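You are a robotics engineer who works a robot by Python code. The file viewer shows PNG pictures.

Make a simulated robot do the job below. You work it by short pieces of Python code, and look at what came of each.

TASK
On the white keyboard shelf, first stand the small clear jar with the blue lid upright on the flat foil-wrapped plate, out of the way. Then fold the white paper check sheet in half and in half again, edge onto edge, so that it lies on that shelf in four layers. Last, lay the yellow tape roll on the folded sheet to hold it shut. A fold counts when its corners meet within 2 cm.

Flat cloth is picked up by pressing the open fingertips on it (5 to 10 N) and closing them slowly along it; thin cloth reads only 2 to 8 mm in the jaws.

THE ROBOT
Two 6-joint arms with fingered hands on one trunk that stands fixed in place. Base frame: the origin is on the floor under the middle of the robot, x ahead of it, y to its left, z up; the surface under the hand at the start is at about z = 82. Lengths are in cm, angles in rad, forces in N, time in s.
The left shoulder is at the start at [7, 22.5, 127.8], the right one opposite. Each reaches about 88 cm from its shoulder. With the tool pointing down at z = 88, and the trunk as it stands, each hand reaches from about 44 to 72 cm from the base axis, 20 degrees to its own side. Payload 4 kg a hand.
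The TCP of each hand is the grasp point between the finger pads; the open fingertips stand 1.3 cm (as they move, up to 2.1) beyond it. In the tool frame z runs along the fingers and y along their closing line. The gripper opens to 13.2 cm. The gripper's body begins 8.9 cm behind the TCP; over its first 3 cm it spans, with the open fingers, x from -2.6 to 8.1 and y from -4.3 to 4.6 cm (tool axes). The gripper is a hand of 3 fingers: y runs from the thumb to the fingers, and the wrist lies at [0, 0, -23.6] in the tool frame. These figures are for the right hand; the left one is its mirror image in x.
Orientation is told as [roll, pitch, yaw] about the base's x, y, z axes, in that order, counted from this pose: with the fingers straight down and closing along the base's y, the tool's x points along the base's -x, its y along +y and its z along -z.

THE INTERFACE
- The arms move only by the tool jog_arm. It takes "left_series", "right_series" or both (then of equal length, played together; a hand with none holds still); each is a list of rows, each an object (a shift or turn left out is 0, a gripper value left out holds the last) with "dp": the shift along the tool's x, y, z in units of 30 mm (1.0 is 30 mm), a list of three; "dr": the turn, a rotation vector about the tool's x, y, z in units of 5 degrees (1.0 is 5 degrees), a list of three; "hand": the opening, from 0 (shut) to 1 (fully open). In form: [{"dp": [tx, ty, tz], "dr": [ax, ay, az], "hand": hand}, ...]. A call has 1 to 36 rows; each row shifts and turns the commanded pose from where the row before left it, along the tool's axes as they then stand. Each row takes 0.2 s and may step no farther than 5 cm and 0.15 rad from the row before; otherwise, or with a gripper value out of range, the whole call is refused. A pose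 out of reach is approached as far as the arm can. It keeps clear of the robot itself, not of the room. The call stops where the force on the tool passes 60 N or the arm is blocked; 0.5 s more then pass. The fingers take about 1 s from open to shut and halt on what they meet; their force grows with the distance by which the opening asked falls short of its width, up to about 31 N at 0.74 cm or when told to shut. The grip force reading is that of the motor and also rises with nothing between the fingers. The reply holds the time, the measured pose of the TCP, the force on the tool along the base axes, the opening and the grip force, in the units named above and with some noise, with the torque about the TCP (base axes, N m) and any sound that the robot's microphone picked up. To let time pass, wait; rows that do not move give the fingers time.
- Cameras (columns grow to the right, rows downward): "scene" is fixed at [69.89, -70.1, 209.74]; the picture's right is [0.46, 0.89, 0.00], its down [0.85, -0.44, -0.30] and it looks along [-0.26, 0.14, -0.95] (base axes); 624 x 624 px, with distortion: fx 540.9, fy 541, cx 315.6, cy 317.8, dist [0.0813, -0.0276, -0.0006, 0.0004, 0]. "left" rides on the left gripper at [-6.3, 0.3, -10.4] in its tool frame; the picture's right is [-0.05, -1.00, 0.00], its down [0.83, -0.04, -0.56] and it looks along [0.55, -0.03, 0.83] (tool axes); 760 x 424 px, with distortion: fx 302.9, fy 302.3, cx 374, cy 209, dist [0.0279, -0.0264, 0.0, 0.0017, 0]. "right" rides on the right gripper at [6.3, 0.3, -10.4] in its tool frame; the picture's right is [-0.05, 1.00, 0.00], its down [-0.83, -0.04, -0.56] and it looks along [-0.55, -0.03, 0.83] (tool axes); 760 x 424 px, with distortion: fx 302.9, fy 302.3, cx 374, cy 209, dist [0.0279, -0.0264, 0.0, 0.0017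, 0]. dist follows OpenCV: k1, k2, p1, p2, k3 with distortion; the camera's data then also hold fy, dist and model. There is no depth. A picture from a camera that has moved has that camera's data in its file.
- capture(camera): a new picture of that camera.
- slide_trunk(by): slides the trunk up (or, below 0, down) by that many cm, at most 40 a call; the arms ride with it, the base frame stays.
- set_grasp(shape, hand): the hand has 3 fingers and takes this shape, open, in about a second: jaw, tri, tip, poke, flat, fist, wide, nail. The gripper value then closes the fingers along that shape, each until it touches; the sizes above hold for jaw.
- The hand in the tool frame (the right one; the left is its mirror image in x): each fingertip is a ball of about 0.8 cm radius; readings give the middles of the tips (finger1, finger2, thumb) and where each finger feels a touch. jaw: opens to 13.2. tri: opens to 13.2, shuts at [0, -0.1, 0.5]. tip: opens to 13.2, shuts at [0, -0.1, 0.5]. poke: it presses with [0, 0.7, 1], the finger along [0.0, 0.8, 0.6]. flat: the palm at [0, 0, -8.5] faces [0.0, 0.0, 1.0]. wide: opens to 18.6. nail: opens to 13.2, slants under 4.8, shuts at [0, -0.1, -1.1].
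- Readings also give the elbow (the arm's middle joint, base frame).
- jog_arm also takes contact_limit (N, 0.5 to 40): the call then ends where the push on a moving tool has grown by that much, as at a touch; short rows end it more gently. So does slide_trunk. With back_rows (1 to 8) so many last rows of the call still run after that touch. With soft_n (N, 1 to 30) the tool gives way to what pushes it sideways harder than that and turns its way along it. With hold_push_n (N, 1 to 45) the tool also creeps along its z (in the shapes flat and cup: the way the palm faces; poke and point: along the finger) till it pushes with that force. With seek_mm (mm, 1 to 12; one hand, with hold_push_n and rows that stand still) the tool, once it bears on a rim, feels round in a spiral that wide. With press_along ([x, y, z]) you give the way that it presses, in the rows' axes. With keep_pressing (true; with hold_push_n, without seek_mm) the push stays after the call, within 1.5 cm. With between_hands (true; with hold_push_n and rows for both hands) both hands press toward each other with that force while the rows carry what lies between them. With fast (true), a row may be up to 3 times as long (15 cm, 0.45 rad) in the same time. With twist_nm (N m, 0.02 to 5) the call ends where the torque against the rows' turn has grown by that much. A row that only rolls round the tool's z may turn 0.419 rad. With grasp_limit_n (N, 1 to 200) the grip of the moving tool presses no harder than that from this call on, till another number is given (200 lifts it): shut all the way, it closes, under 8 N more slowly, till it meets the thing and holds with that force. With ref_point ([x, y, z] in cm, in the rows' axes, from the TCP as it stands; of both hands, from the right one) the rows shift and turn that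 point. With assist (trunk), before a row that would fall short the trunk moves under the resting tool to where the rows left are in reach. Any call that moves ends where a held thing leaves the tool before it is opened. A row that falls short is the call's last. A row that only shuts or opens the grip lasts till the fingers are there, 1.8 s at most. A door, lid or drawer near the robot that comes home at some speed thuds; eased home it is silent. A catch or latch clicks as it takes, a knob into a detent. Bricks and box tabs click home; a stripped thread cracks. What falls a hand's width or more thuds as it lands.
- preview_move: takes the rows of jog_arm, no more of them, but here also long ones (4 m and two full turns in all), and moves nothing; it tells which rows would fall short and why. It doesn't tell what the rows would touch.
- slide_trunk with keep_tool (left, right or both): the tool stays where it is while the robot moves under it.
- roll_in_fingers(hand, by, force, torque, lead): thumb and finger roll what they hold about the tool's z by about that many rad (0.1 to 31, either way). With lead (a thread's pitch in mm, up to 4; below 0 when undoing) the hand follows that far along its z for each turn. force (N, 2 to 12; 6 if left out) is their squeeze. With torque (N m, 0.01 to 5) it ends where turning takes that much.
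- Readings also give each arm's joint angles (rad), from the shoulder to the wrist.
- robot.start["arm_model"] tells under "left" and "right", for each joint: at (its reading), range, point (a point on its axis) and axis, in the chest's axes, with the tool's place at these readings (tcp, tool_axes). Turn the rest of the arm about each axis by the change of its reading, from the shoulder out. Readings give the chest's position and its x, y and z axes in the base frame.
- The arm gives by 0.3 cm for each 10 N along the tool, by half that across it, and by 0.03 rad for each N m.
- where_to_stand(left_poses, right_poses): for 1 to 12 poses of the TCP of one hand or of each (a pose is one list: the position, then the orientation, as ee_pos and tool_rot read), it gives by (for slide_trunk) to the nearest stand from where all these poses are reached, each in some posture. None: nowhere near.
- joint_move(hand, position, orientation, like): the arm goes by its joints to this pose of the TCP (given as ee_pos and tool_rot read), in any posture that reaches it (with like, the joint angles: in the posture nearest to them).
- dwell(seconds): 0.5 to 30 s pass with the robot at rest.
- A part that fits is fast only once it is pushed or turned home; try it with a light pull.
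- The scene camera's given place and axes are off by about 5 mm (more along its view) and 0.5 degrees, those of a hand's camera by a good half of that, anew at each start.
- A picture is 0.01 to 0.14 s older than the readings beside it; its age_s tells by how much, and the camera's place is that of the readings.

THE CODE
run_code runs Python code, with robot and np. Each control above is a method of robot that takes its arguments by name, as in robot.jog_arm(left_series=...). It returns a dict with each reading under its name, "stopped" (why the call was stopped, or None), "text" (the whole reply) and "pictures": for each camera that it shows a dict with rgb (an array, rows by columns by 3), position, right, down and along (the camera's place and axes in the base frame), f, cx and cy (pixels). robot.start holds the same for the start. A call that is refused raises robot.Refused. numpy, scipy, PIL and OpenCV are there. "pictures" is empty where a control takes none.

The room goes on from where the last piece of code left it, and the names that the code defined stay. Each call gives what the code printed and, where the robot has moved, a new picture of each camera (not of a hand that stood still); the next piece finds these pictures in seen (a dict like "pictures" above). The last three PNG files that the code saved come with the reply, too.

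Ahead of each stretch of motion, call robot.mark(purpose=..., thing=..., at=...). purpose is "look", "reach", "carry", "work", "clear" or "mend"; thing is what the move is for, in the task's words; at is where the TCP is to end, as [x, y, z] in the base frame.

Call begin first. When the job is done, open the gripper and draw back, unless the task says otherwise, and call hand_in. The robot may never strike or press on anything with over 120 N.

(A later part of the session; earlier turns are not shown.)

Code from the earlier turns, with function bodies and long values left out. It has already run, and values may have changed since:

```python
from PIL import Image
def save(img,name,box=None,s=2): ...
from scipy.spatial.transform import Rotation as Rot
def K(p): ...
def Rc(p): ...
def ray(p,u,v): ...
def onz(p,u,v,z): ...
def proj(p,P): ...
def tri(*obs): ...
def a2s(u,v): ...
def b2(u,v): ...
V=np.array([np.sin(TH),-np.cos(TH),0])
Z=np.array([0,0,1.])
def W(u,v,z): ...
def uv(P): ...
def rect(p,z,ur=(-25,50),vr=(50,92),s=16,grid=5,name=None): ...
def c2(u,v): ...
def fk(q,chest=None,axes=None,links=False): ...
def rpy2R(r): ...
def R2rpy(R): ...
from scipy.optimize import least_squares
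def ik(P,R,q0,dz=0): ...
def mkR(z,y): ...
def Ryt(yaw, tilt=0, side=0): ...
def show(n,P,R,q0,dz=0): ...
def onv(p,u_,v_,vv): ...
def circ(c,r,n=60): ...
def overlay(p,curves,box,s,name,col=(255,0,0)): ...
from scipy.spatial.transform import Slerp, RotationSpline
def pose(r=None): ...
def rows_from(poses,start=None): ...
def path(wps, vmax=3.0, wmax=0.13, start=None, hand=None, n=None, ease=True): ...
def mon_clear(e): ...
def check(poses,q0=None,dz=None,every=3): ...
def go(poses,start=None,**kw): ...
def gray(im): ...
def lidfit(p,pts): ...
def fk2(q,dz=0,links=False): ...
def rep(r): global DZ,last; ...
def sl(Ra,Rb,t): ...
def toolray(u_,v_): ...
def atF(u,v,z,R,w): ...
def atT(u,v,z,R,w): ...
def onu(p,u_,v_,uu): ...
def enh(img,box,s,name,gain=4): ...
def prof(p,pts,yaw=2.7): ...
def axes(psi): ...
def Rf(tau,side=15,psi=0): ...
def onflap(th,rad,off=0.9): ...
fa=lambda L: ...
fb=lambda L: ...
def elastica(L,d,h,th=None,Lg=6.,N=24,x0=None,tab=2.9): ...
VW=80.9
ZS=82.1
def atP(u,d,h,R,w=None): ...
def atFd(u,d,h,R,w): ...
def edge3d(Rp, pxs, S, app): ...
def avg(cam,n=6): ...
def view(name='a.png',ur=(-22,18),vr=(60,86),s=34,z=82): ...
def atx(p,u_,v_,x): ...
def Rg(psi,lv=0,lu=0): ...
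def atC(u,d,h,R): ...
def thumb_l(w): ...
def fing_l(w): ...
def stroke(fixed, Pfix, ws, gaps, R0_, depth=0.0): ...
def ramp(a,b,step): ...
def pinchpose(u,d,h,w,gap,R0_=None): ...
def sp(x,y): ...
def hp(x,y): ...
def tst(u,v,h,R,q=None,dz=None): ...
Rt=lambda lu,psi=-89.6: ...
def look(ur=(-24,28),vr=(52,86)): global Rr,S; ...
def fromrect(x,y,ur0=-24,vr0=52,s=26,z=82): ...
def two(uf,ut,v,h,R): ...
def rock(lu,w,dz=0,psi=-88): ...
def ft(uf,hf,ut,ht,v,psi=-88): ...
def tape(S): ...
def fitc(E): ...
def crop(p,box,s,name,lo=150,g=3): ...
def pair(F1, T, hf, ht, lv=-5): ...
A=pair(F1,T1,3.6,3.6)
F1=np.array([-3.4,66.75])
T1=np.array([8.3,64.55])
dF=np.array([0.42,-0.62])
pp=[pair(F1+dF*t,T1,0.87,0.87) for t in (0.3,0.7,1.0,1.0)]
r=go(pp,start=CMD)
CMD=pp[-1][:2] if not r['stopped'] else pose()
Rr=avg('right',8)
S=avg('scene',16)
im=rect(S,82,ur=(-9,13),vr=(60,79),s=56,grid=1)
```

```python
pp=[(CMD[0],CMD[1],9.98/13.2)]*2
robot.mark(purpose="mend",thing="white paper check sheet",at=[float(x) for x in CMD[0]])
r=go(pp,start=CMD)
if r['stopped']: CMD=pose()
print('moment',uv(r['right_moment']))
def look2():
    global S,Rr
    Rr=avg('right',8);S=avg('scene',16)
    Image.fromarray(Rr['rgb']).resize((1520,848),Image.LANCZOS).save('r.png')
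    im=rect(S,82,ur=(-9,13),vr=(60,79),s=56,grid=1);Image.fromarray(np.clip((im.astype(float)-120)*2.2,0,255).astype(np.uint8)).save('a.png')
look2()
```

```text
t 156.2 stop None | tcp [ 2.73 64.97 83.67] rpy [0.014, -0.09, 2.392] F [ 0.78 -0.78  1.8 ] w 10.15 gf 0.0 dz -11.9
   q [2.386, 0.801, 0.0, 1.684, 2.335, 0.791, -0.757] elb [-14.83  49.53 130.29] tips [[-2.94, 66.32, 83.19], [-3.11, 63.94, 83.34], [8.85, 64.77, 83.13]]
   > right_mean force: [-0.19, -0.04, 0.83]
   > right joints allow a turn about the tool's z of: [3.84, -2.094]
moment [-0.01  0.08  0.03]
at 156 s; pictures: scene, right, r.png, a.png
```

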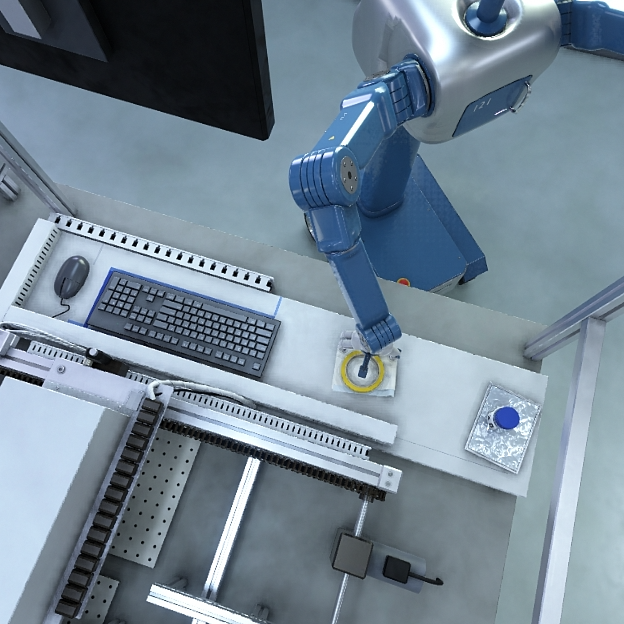

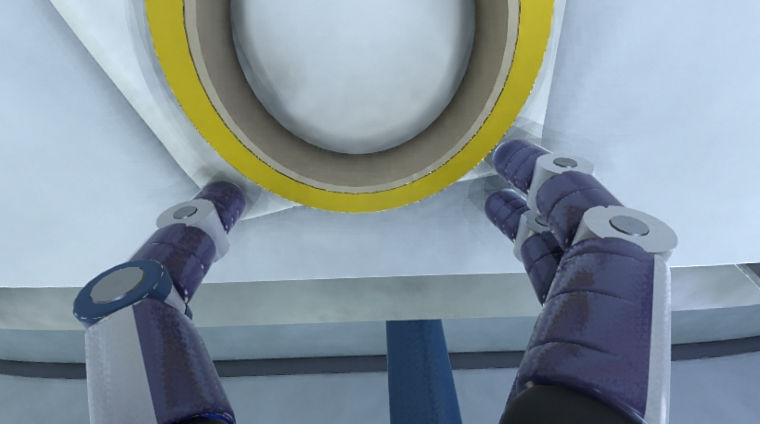

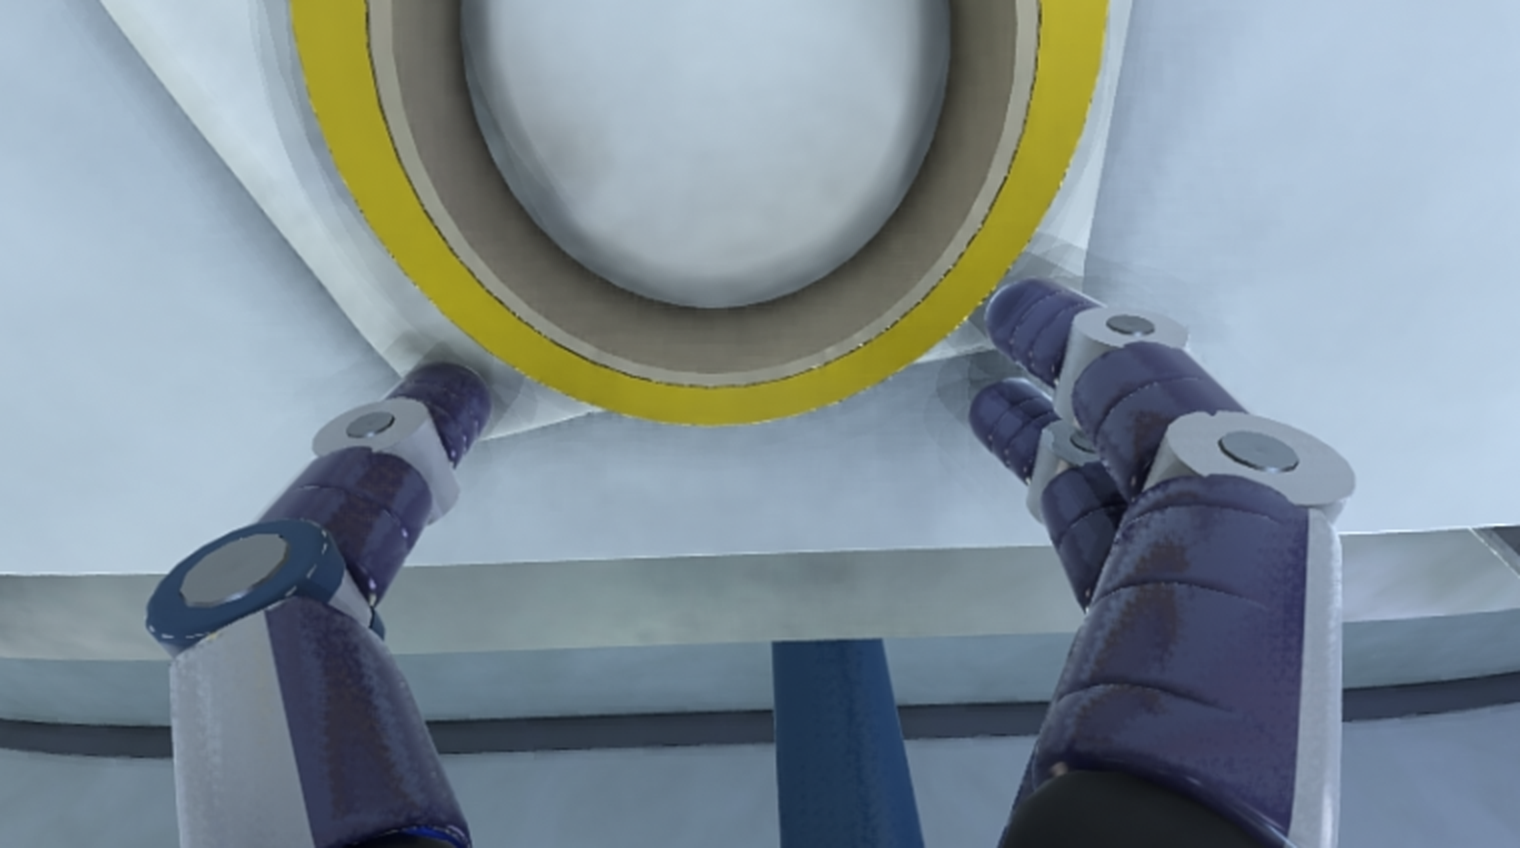

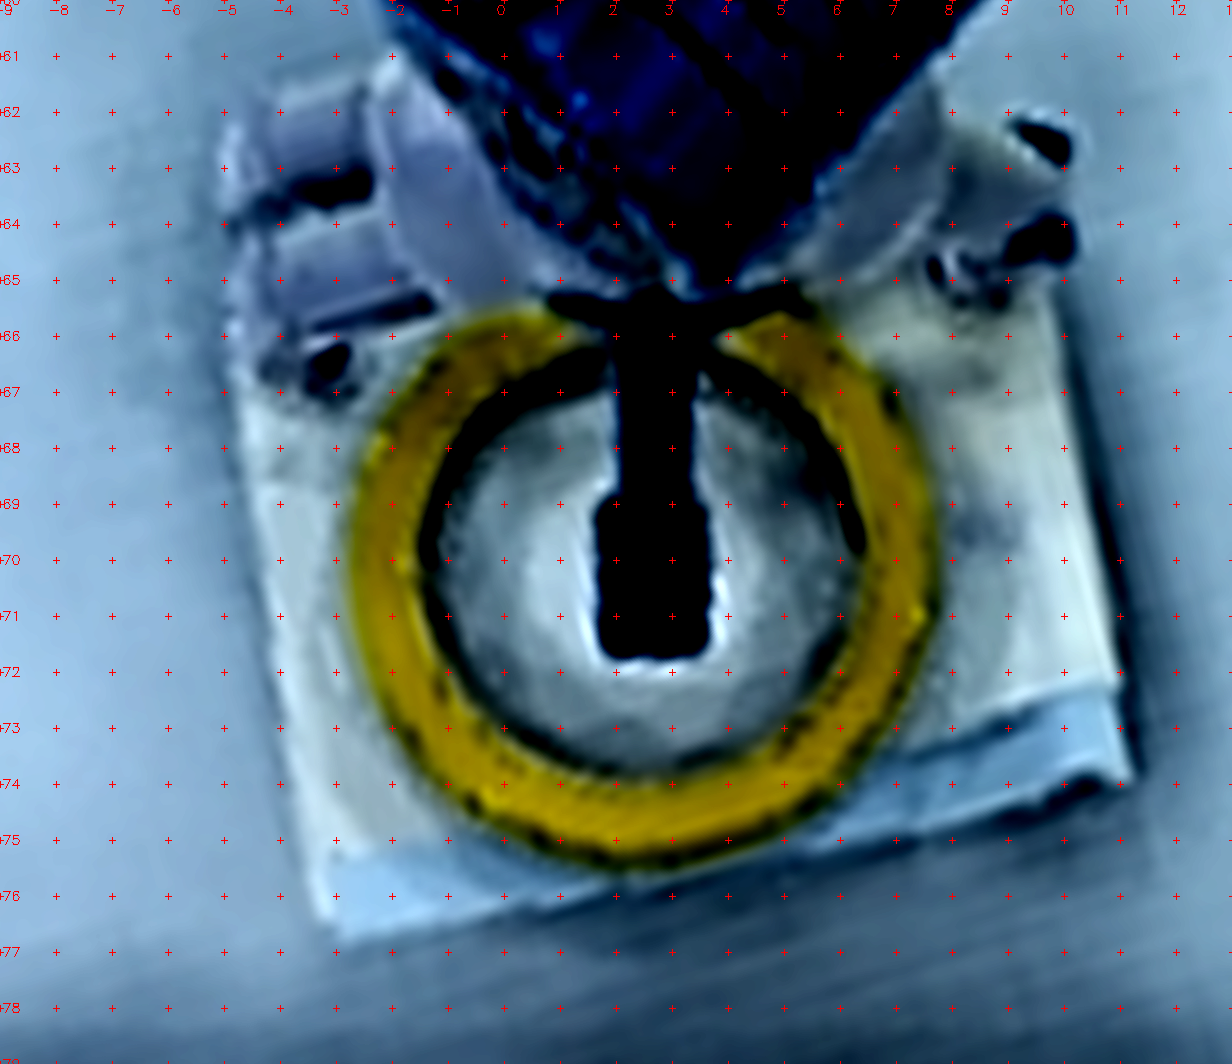

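```python
def pair2(F,T,hf,ht,lv=7):
    # near finger at F, thumb at T (u,v); the far finger stays a little higher
    F=np.array(F,float);T=np.array(T,float)
    L=np.linalg.norm(W(*T,ht)-W(*F,hf));w=np.sqrt(L*L-1.44)-1.72
    f=fing_l(w)-np.array([1.2,0,0]);t=thumb_l(w)
    def res(x):
        R=Rg(x[0],lv,x[1]);return R@(t-f)-(W(*T,ht)-W(*F,hf))
    x=least_squares(res,[-100,0]).x;R=Rg(x[0],lv,x[1])
    return (W(*F,ZS+hf)-R@f,R,w/13.2)
F2=np.array([-1.6,75.75]);T2=np.array([10.55,73.1])
A=pair2(F2,T2,4.0,4.2);print(A[2]*13.2,uv(A[0]),'camera',uv(A[0]+A[1]@np.array([8.1,0,-10.4])))
pp=path([(CMD[0]+Z*2.6,CMD[1]),(0.5*(CMD[0]+A[0])+Z*2.0,Slerp([0,1],Rot.from_matrix([CMD[1],A[1]]))(0.5).as_matrix()),A[:2]],vmax=1.5,wmax=0.08,start=CMD,hand=(9.98/13.2,A[2],0.3,0.8))
check(pp,None,None,2)
robot.mark(purpose="mend",thing="white paper check sheet",at=[float(x) for x in pair2(F2,T2,0.95,0.95)[0]])
r=go(pp,start=CMD); CMD=pp[-1][:2] if not r['stopped'] else pose()
look2()
im=rect(Rr,82.3,ur=(-9,13),vr=(60,79),s=56,grid=1);Image.fromarray(np.clip((im.astype(float)-140)*2.6,0,255).astype(np.uint8)).save('b.png');print(uv(Rr['position']))
```

```text
10.659216453394777 [ 4.58 74.95 86.74] camera [ 6.64 81.34 98.09]
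0 [ 2.59 64.79 83.98] e0.00 [ 2.4   0.8   1.69  2.32  0.8  -0.75] elb [-13.  51. 130.] wr [  3.  67. 108.] mon 11.6
2 [ 2.62 64.92 86.31] e0.00 [ 2.48  0.83  1.72  2.28  0.85 -0.73] elb [-15.  51. 131.] wr [  3.  67. 110.] mon 10.0
4 [ 3.16 67.71 86.98] e0.00 [ 2.46  0.8   1.65  2.3   0.83 -0.84] elb [-14.  51. 131.] wr [  3.  68. 111.] mon 10.8
6 [ 3.73 70.59 87.11] e0.00 [ 2.41  0.76  1.58  2.35  0.79 -0.95] elb [-12.  51. 131.] wr [  4.  70. 111.] mon 12.1
8 [ 4.29 73.48 86.97] e0.00 [ 2.36  0.74  1.5   2.38  0.74 -1.08] elb [-11.  51. 130.] wr [  4.  71. 110.] mon 13.3
10 [ 4.58 74.95 86.74] e0.00 [ 2.33  0.73  1.46  2.41  0.71 -1.14] elb [-11.  52. 130.] wr [  4.  72. 110.] mon 14.1
rows 11 max err 0.00 max joint step 0.06 monitor 10.0
t 158.9 stop None | tcp [ 4.56 75.03 86.84] rpy [0.004, 0.125, 2.667] F [ 0.21 -1.2  -0.3 ] w 10.64 gf 0.1 dz -11.9
   q [2.332, 0.73, 0.0, 1.456, 2.414, 0.716, -1.148] elb [-12.37  49.71 130.12] tips [[-0.86, 78.1, 86.51], [-1.63, 75.85, 86.1], [10.55, 73.14, 86.41]]
   > right joints allow a turn about the tool's z of: [4.189, -1.745]
[ 5.8  79.89 97.71]
at 159 s; pictures: scene, right, r.png, a.png, b.png
```

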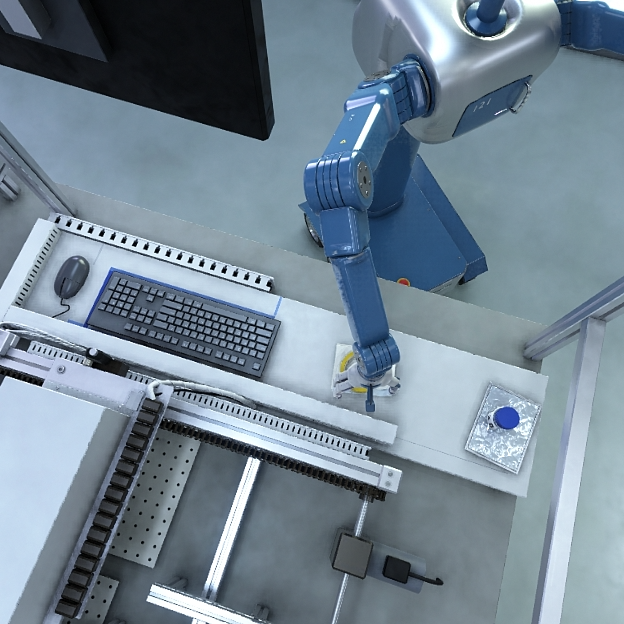

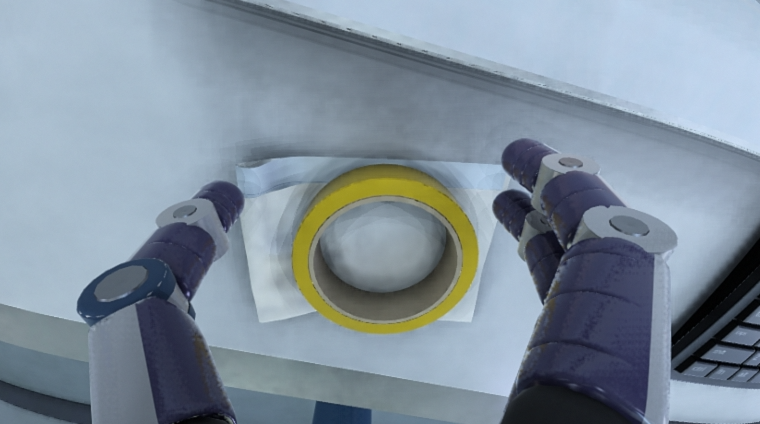

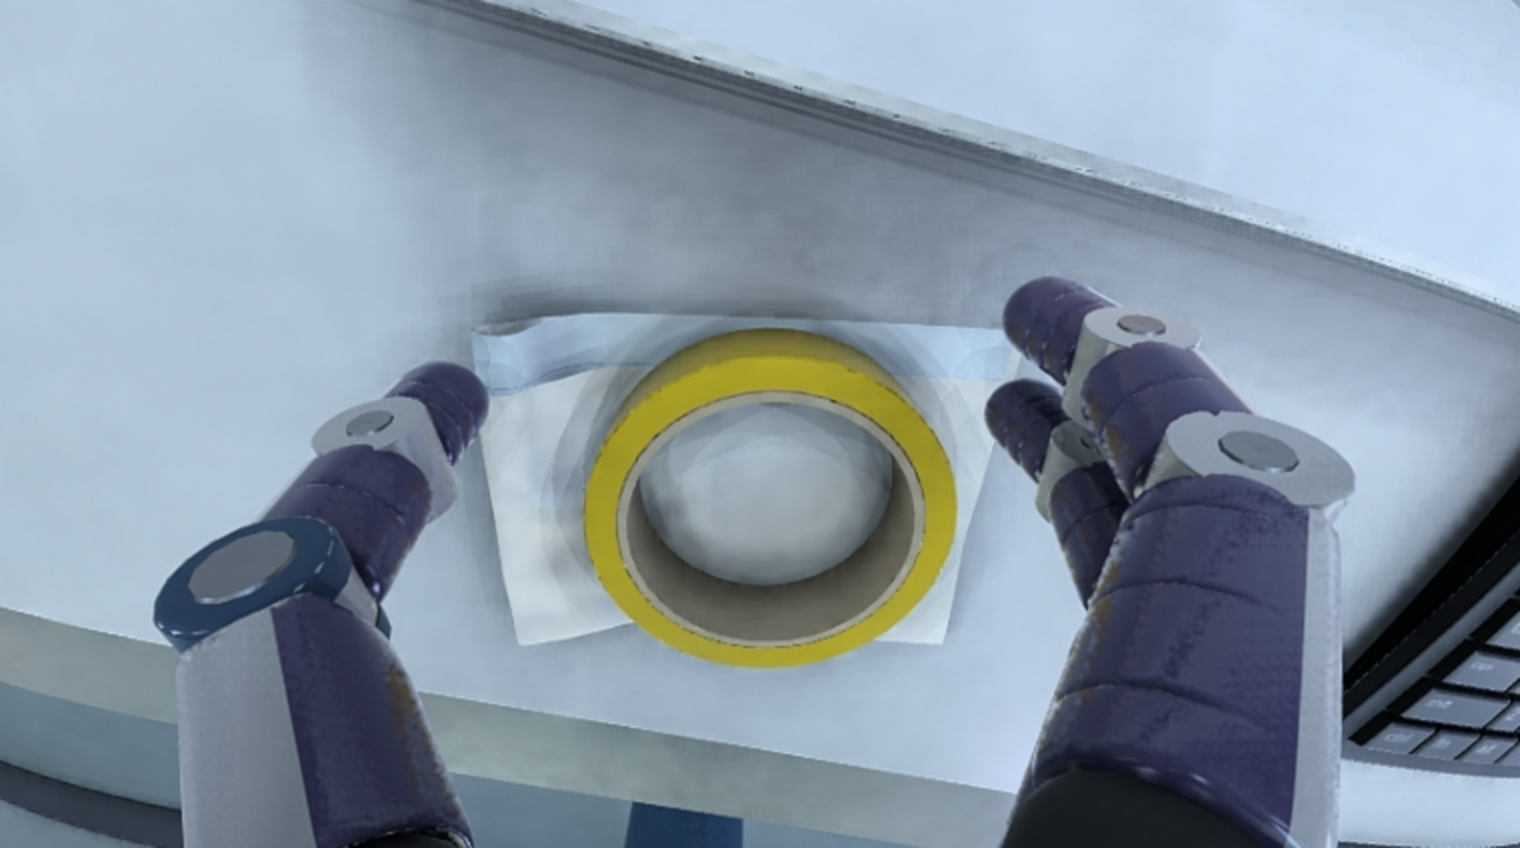

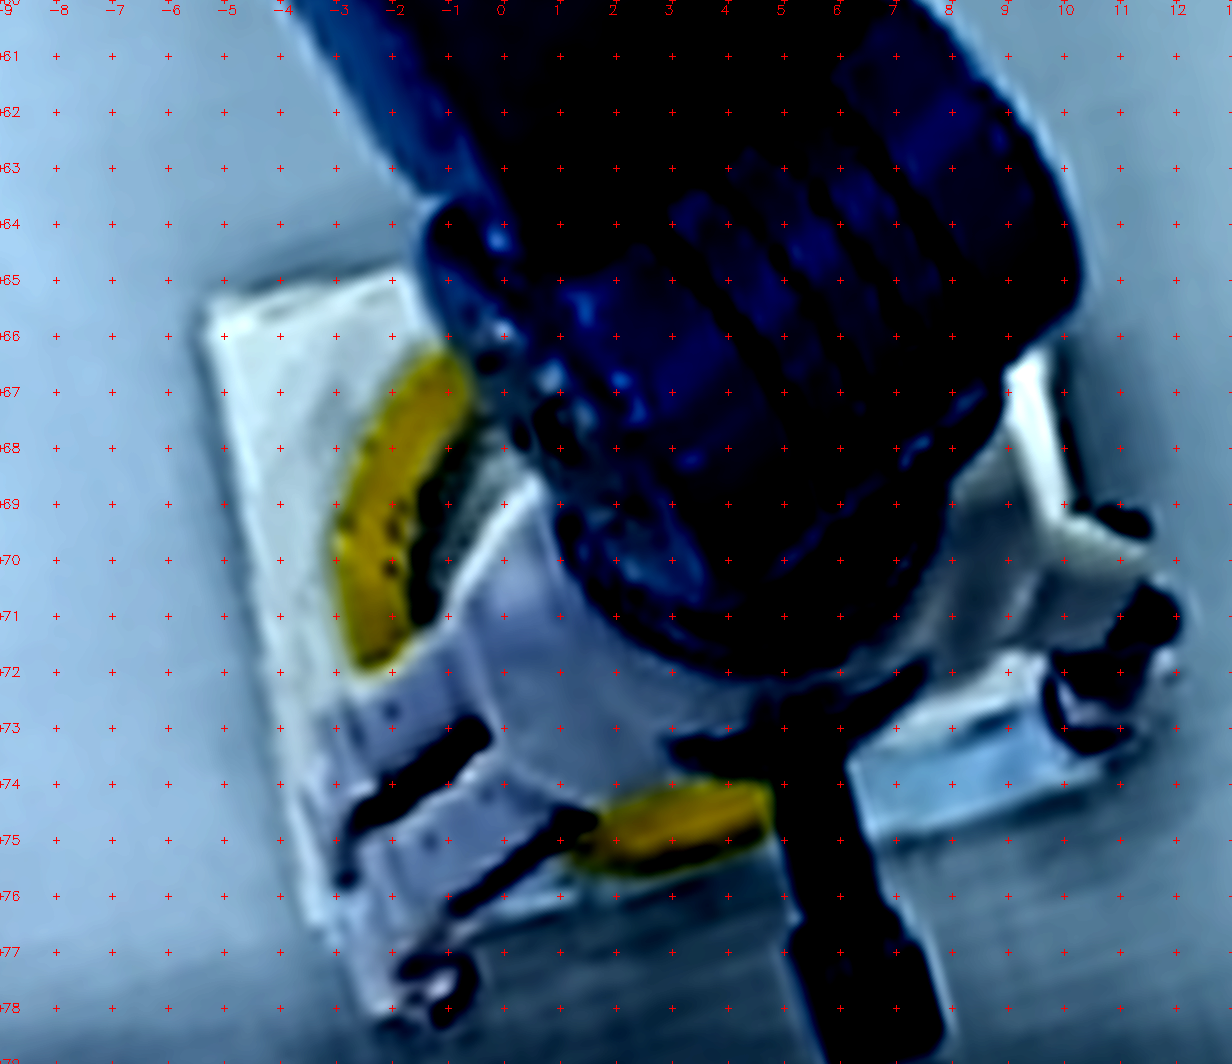

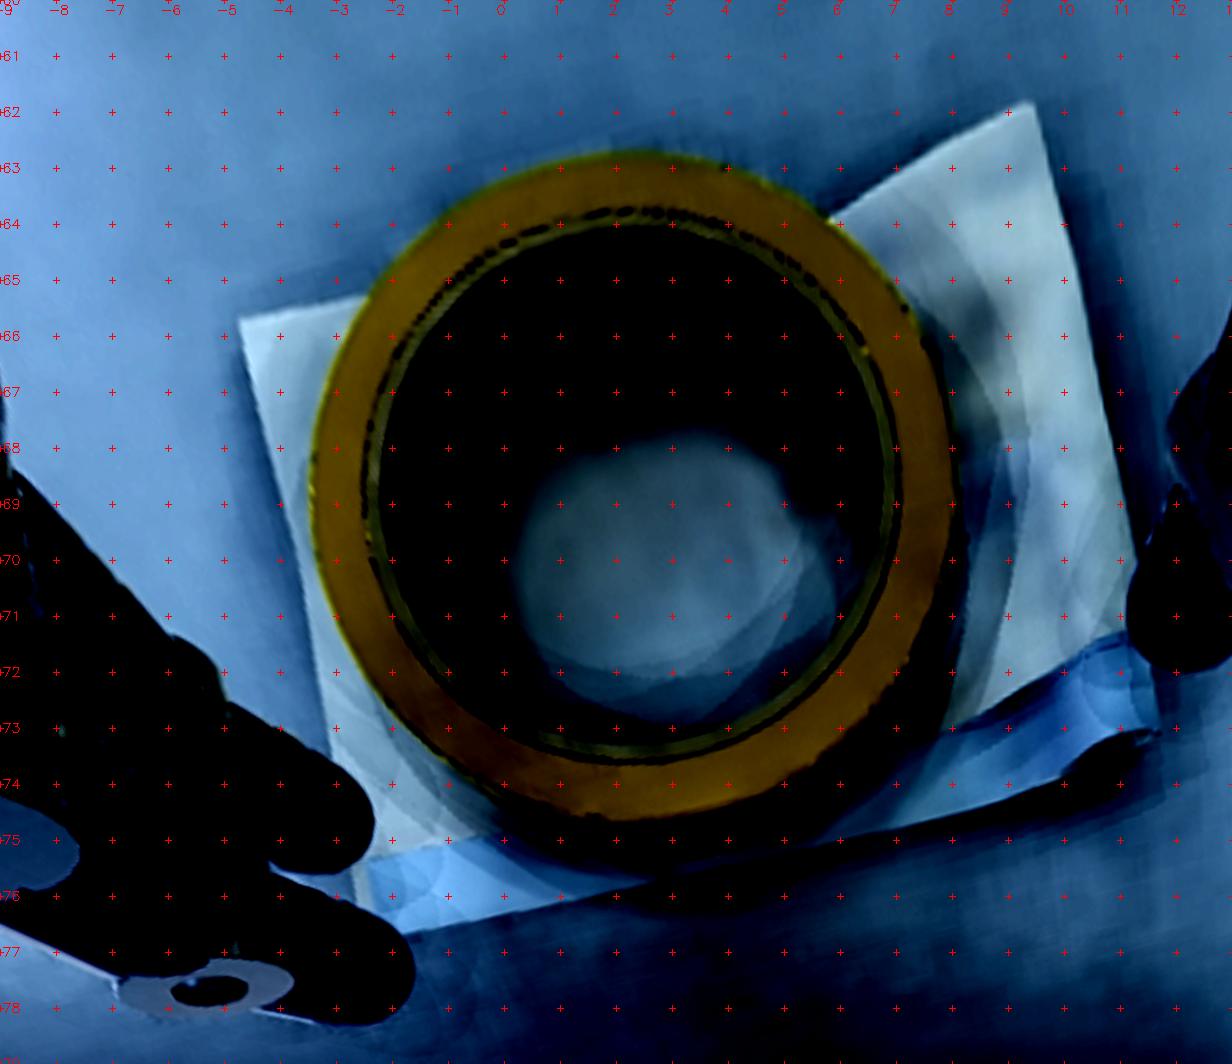

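```python
av=np.array([0.98,-0.2])
F2=np.array([-1.4,75.75]);T2=np.array([10.8,73.1])
pp=[]
for s,hf,ht in [(-0.45,3.6,3.7),(-0.62,2.9,2.9),(-0.55,2.25,2.2),(-0.28,1.65,1.6),(-0.08,1.2,1.15),(0,0.92,0.86),(0,0.78,0.68)]:
    pp.append(pair2(F2+av*s,T2+av*s,hf,ht))
wk=pp[-1][2];pp=[(p[0],p[1],wk) for p in pp]
B=pair2(F2-av*0.42,T2,0.8,0.68)
pp+=[pp[-1],B,B]
print([round(p[2]*13.2,2) for p in pp]);check(pp,None,None,0)
robot.mark(purpose="mend",thing="white paper check sheet",at=[float(x) for x in pp[-1][0]])
r=go(pp,start=CMD); CMD=pp[-1][:2] if not r['stopped'] else pose()
print('moment',uv(r['right_moment']))
look2()
im=rect(Rr,82.3,ur=(-9,13),vr=(60,79),s=56,grid=1);Image.fromarray(np.clip((im.astype(float)-120)*2.2,0,255).astype(np.uint8)).save('b.png');print(uv(Rr['position']))
```

```text
[np.float64(10.71), np.float64(10.71), np.float64(10.71), np.float64(10.71), np.float64(10.71), np.float64(10.71), np.float64(10.71), np.float64(10.71), np.float64(11.13), np.float64(11.13)]
rows 10 max err 0.00 max joint step 0.02 monitor 14.4
t 161.3 stop None | tcp [ 4.59 75.09 83.38] rpy [0.017, 0.114, 2.661] F [-1.2   0.49  1.  ] w 11.17 gf 0.0 dz -11.9
   q [2.229, 0.696, 0.0, 1.419, 2.464, 0.66, -1.164] elb [-10.49  50.46 128.64] tips [[-1.01, 78.16, 83.17], [-1.83, 75.85, 82.94], [10.93, 73.24, 82.87]]
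   > right joints allow a turn about the tool's z of: [4.189, -1.745]
moment [0.04 0.12 0.02]
[ 6.08 79.93 94.48]
at 161 s; pictures: scene, right, r.png, a.png, b.png
```

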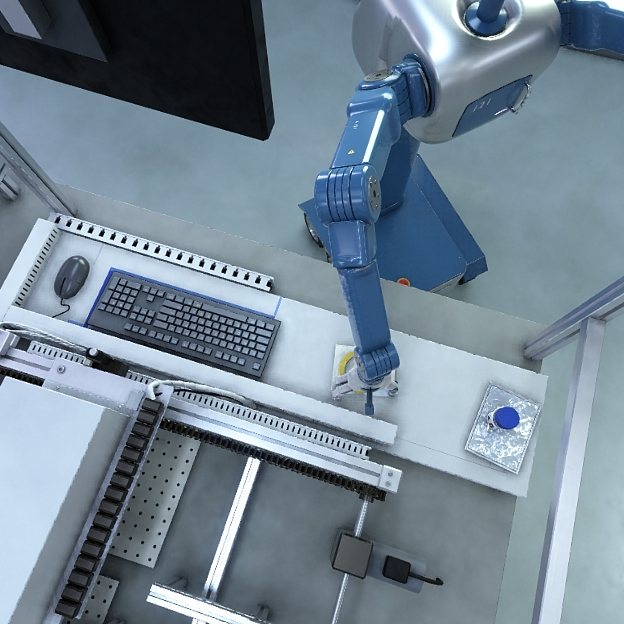

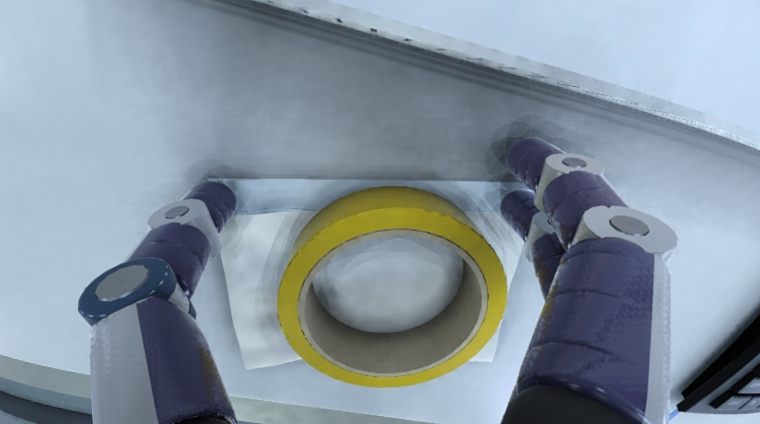

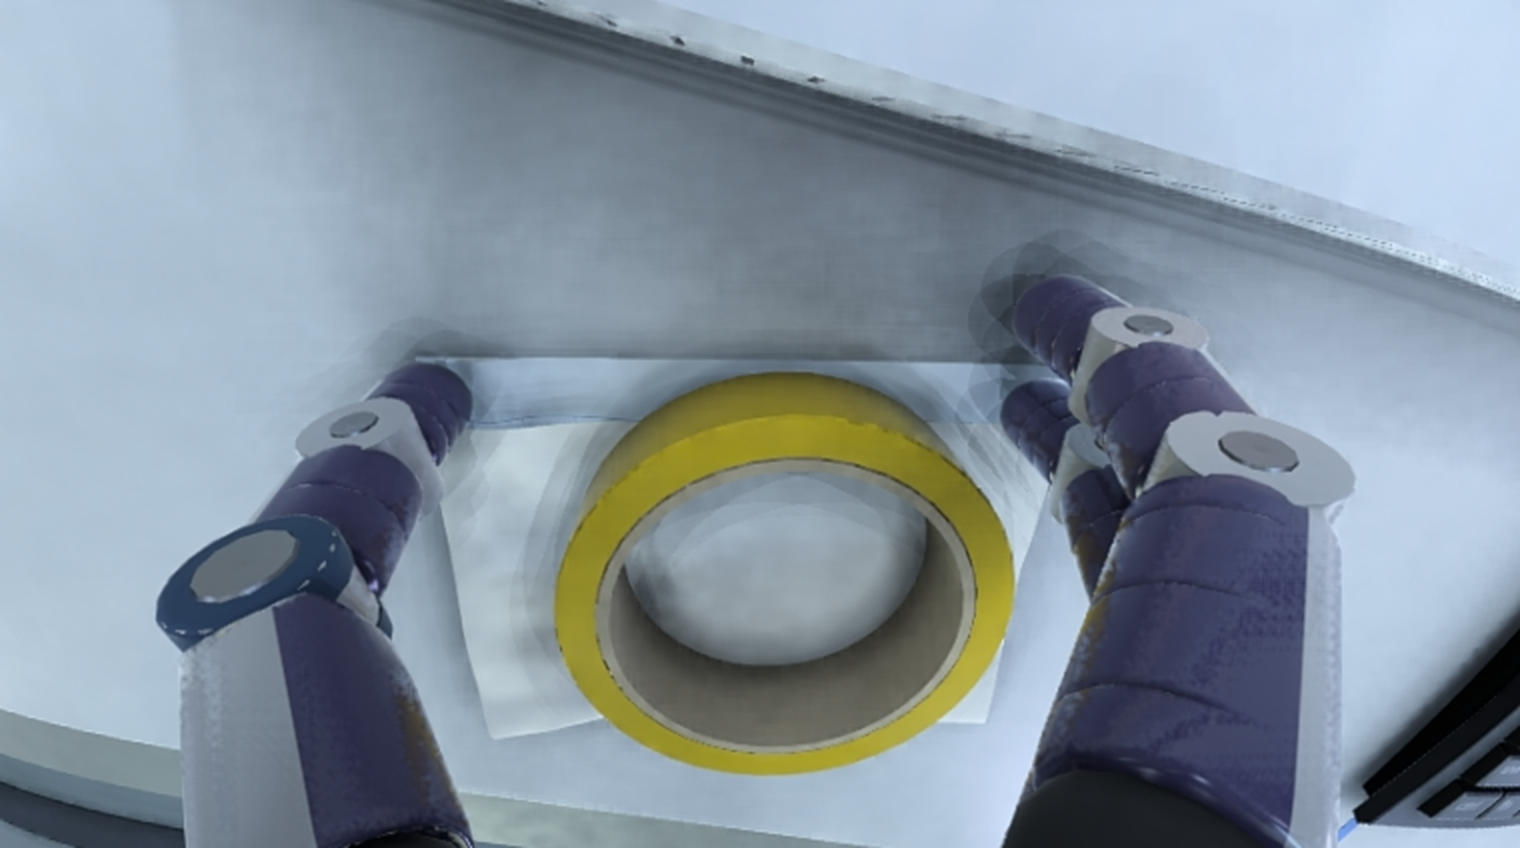

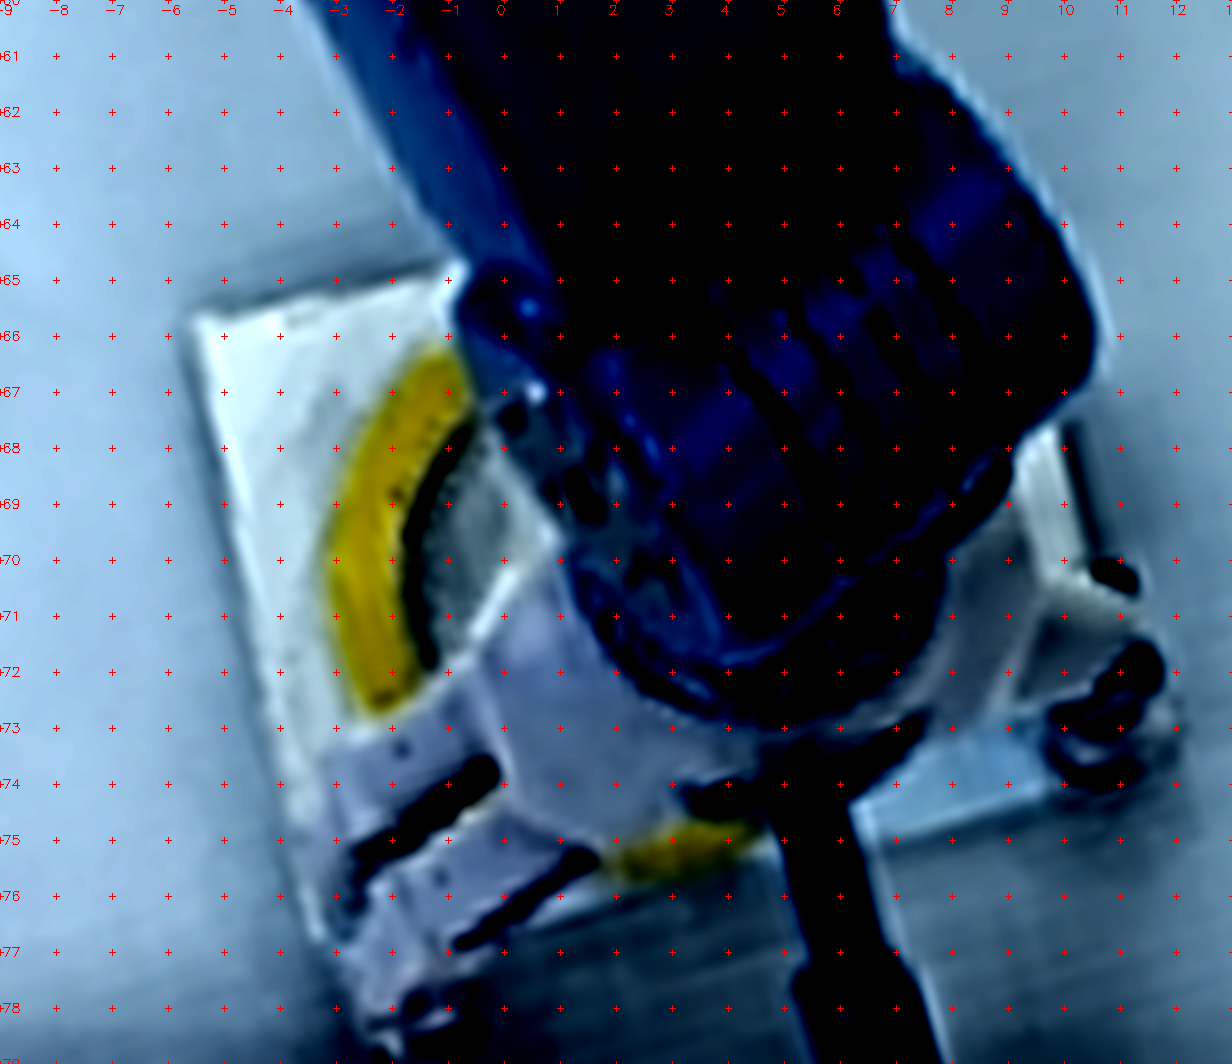

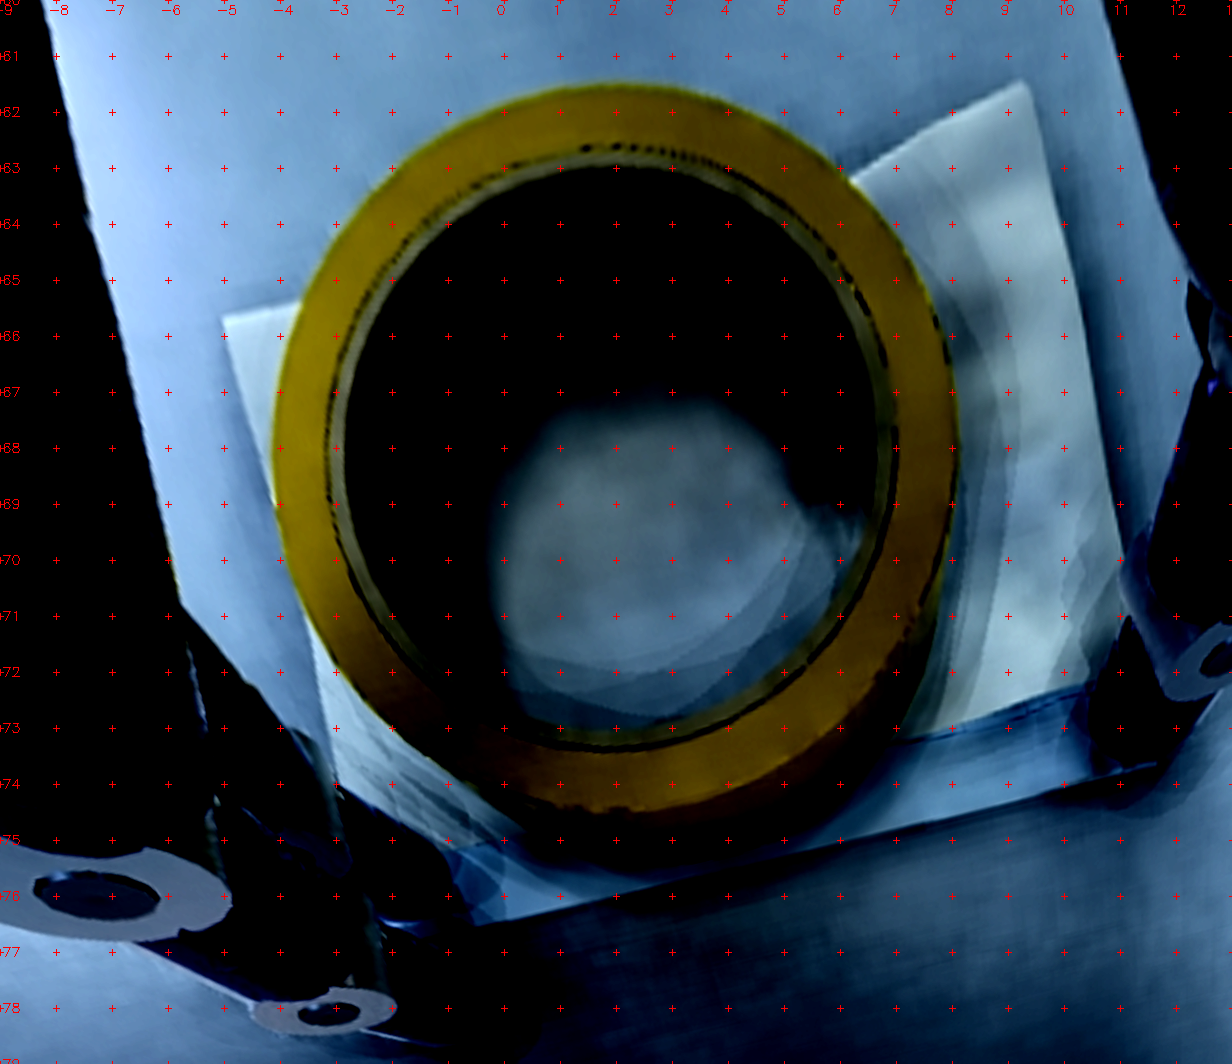

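```python
P0,R0c=CMD;w0=pp[-1][2]
pre=[(P0+Z*0.35,R0c,w0),(P0+Z*1.1,R0c,w0),(P0+Z*2.2,R0c,w0+0.03)]
rest=path([(P0+Z*4.6-V*0.8,R0c),atC(3.5,VW-71.0,7.8,Rg(-100,10,0))],vmax=1.5,wmax=0.08,start=pre[-1][:2],hand=(w0+0.03,1.0,0,0.6))
pp=pre+rest
check(pp,None,None,3)
robot.mark(purpose="clear",thing="white paper check sheet",at=[float(x) for x in pp[-1][0]])
r=go(pp,start=CMD); CMD=pp[-1][:2] if not r['stopped'] else pose()
look2()
im=rect(Rr,82.3,ur=(-9,13),vr=(60,79),s=56,grid=1);Image.fromarray(np.clip((im.astype(float)-140)*2.6,0,255).astype(np.uint8)).save('b.png');print(uv(Rr['position']))
```

```text
0 [ 4.61 75.   83.73] e0.00 [ 2.24  0.69  1.43  2.44  0.66 -1.14] elb [ -9.  52. 128.] wr [  4.  72. 107.] mon 16.5
3 [ 4.61 74.92 86.02] e0.00 [ 2.3   0.7   1.45  2.41  0.71 -1.13] elb [-10.  52. 130.] wr [  4.  72. 109.] mon 15.1
6 [ 4.39 73.2  89.13] e0.00 [ 2.44  0.74  1.57  2.25  0.75 -0.94] elb [-12.  50. 132.] wr [  4.  70. 113.] mon 11.9
9 [ 3.5  70.92 90.34] e0.00 [ 2.56  0.82  1.72  2.04  0.78 -0.69] elb [-16.  50. 132.] wr [  4.  67. 114.] mon 8.6
rows 10 max err 0.00 max joint step 0.13 monitor 8.6
t 163.8 stop None | tcp [ 3.66 71.06 90.37] rpy [0.028, 0.166, 2.535] F [-0.21  0.35 -0.2 ] w 13.03 gf 0.0 dz -12.0
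   q [2.566, 0.817, 0.0, 1.716, 2.049, 0.787, -0.693] elb [-17.47  47.78 132.71] tips [[-3.43, 73.58, 90.31], [-3.8, 71.24, 89.86], [11.02, 69.9, 89.8]]
   > right joints allow a turn about the tool's z of: [3.665, -2.269]
[  4.3   75.35 101.63]
at 164 s; pictures: scene, right, r.png, a.png, b.png
```

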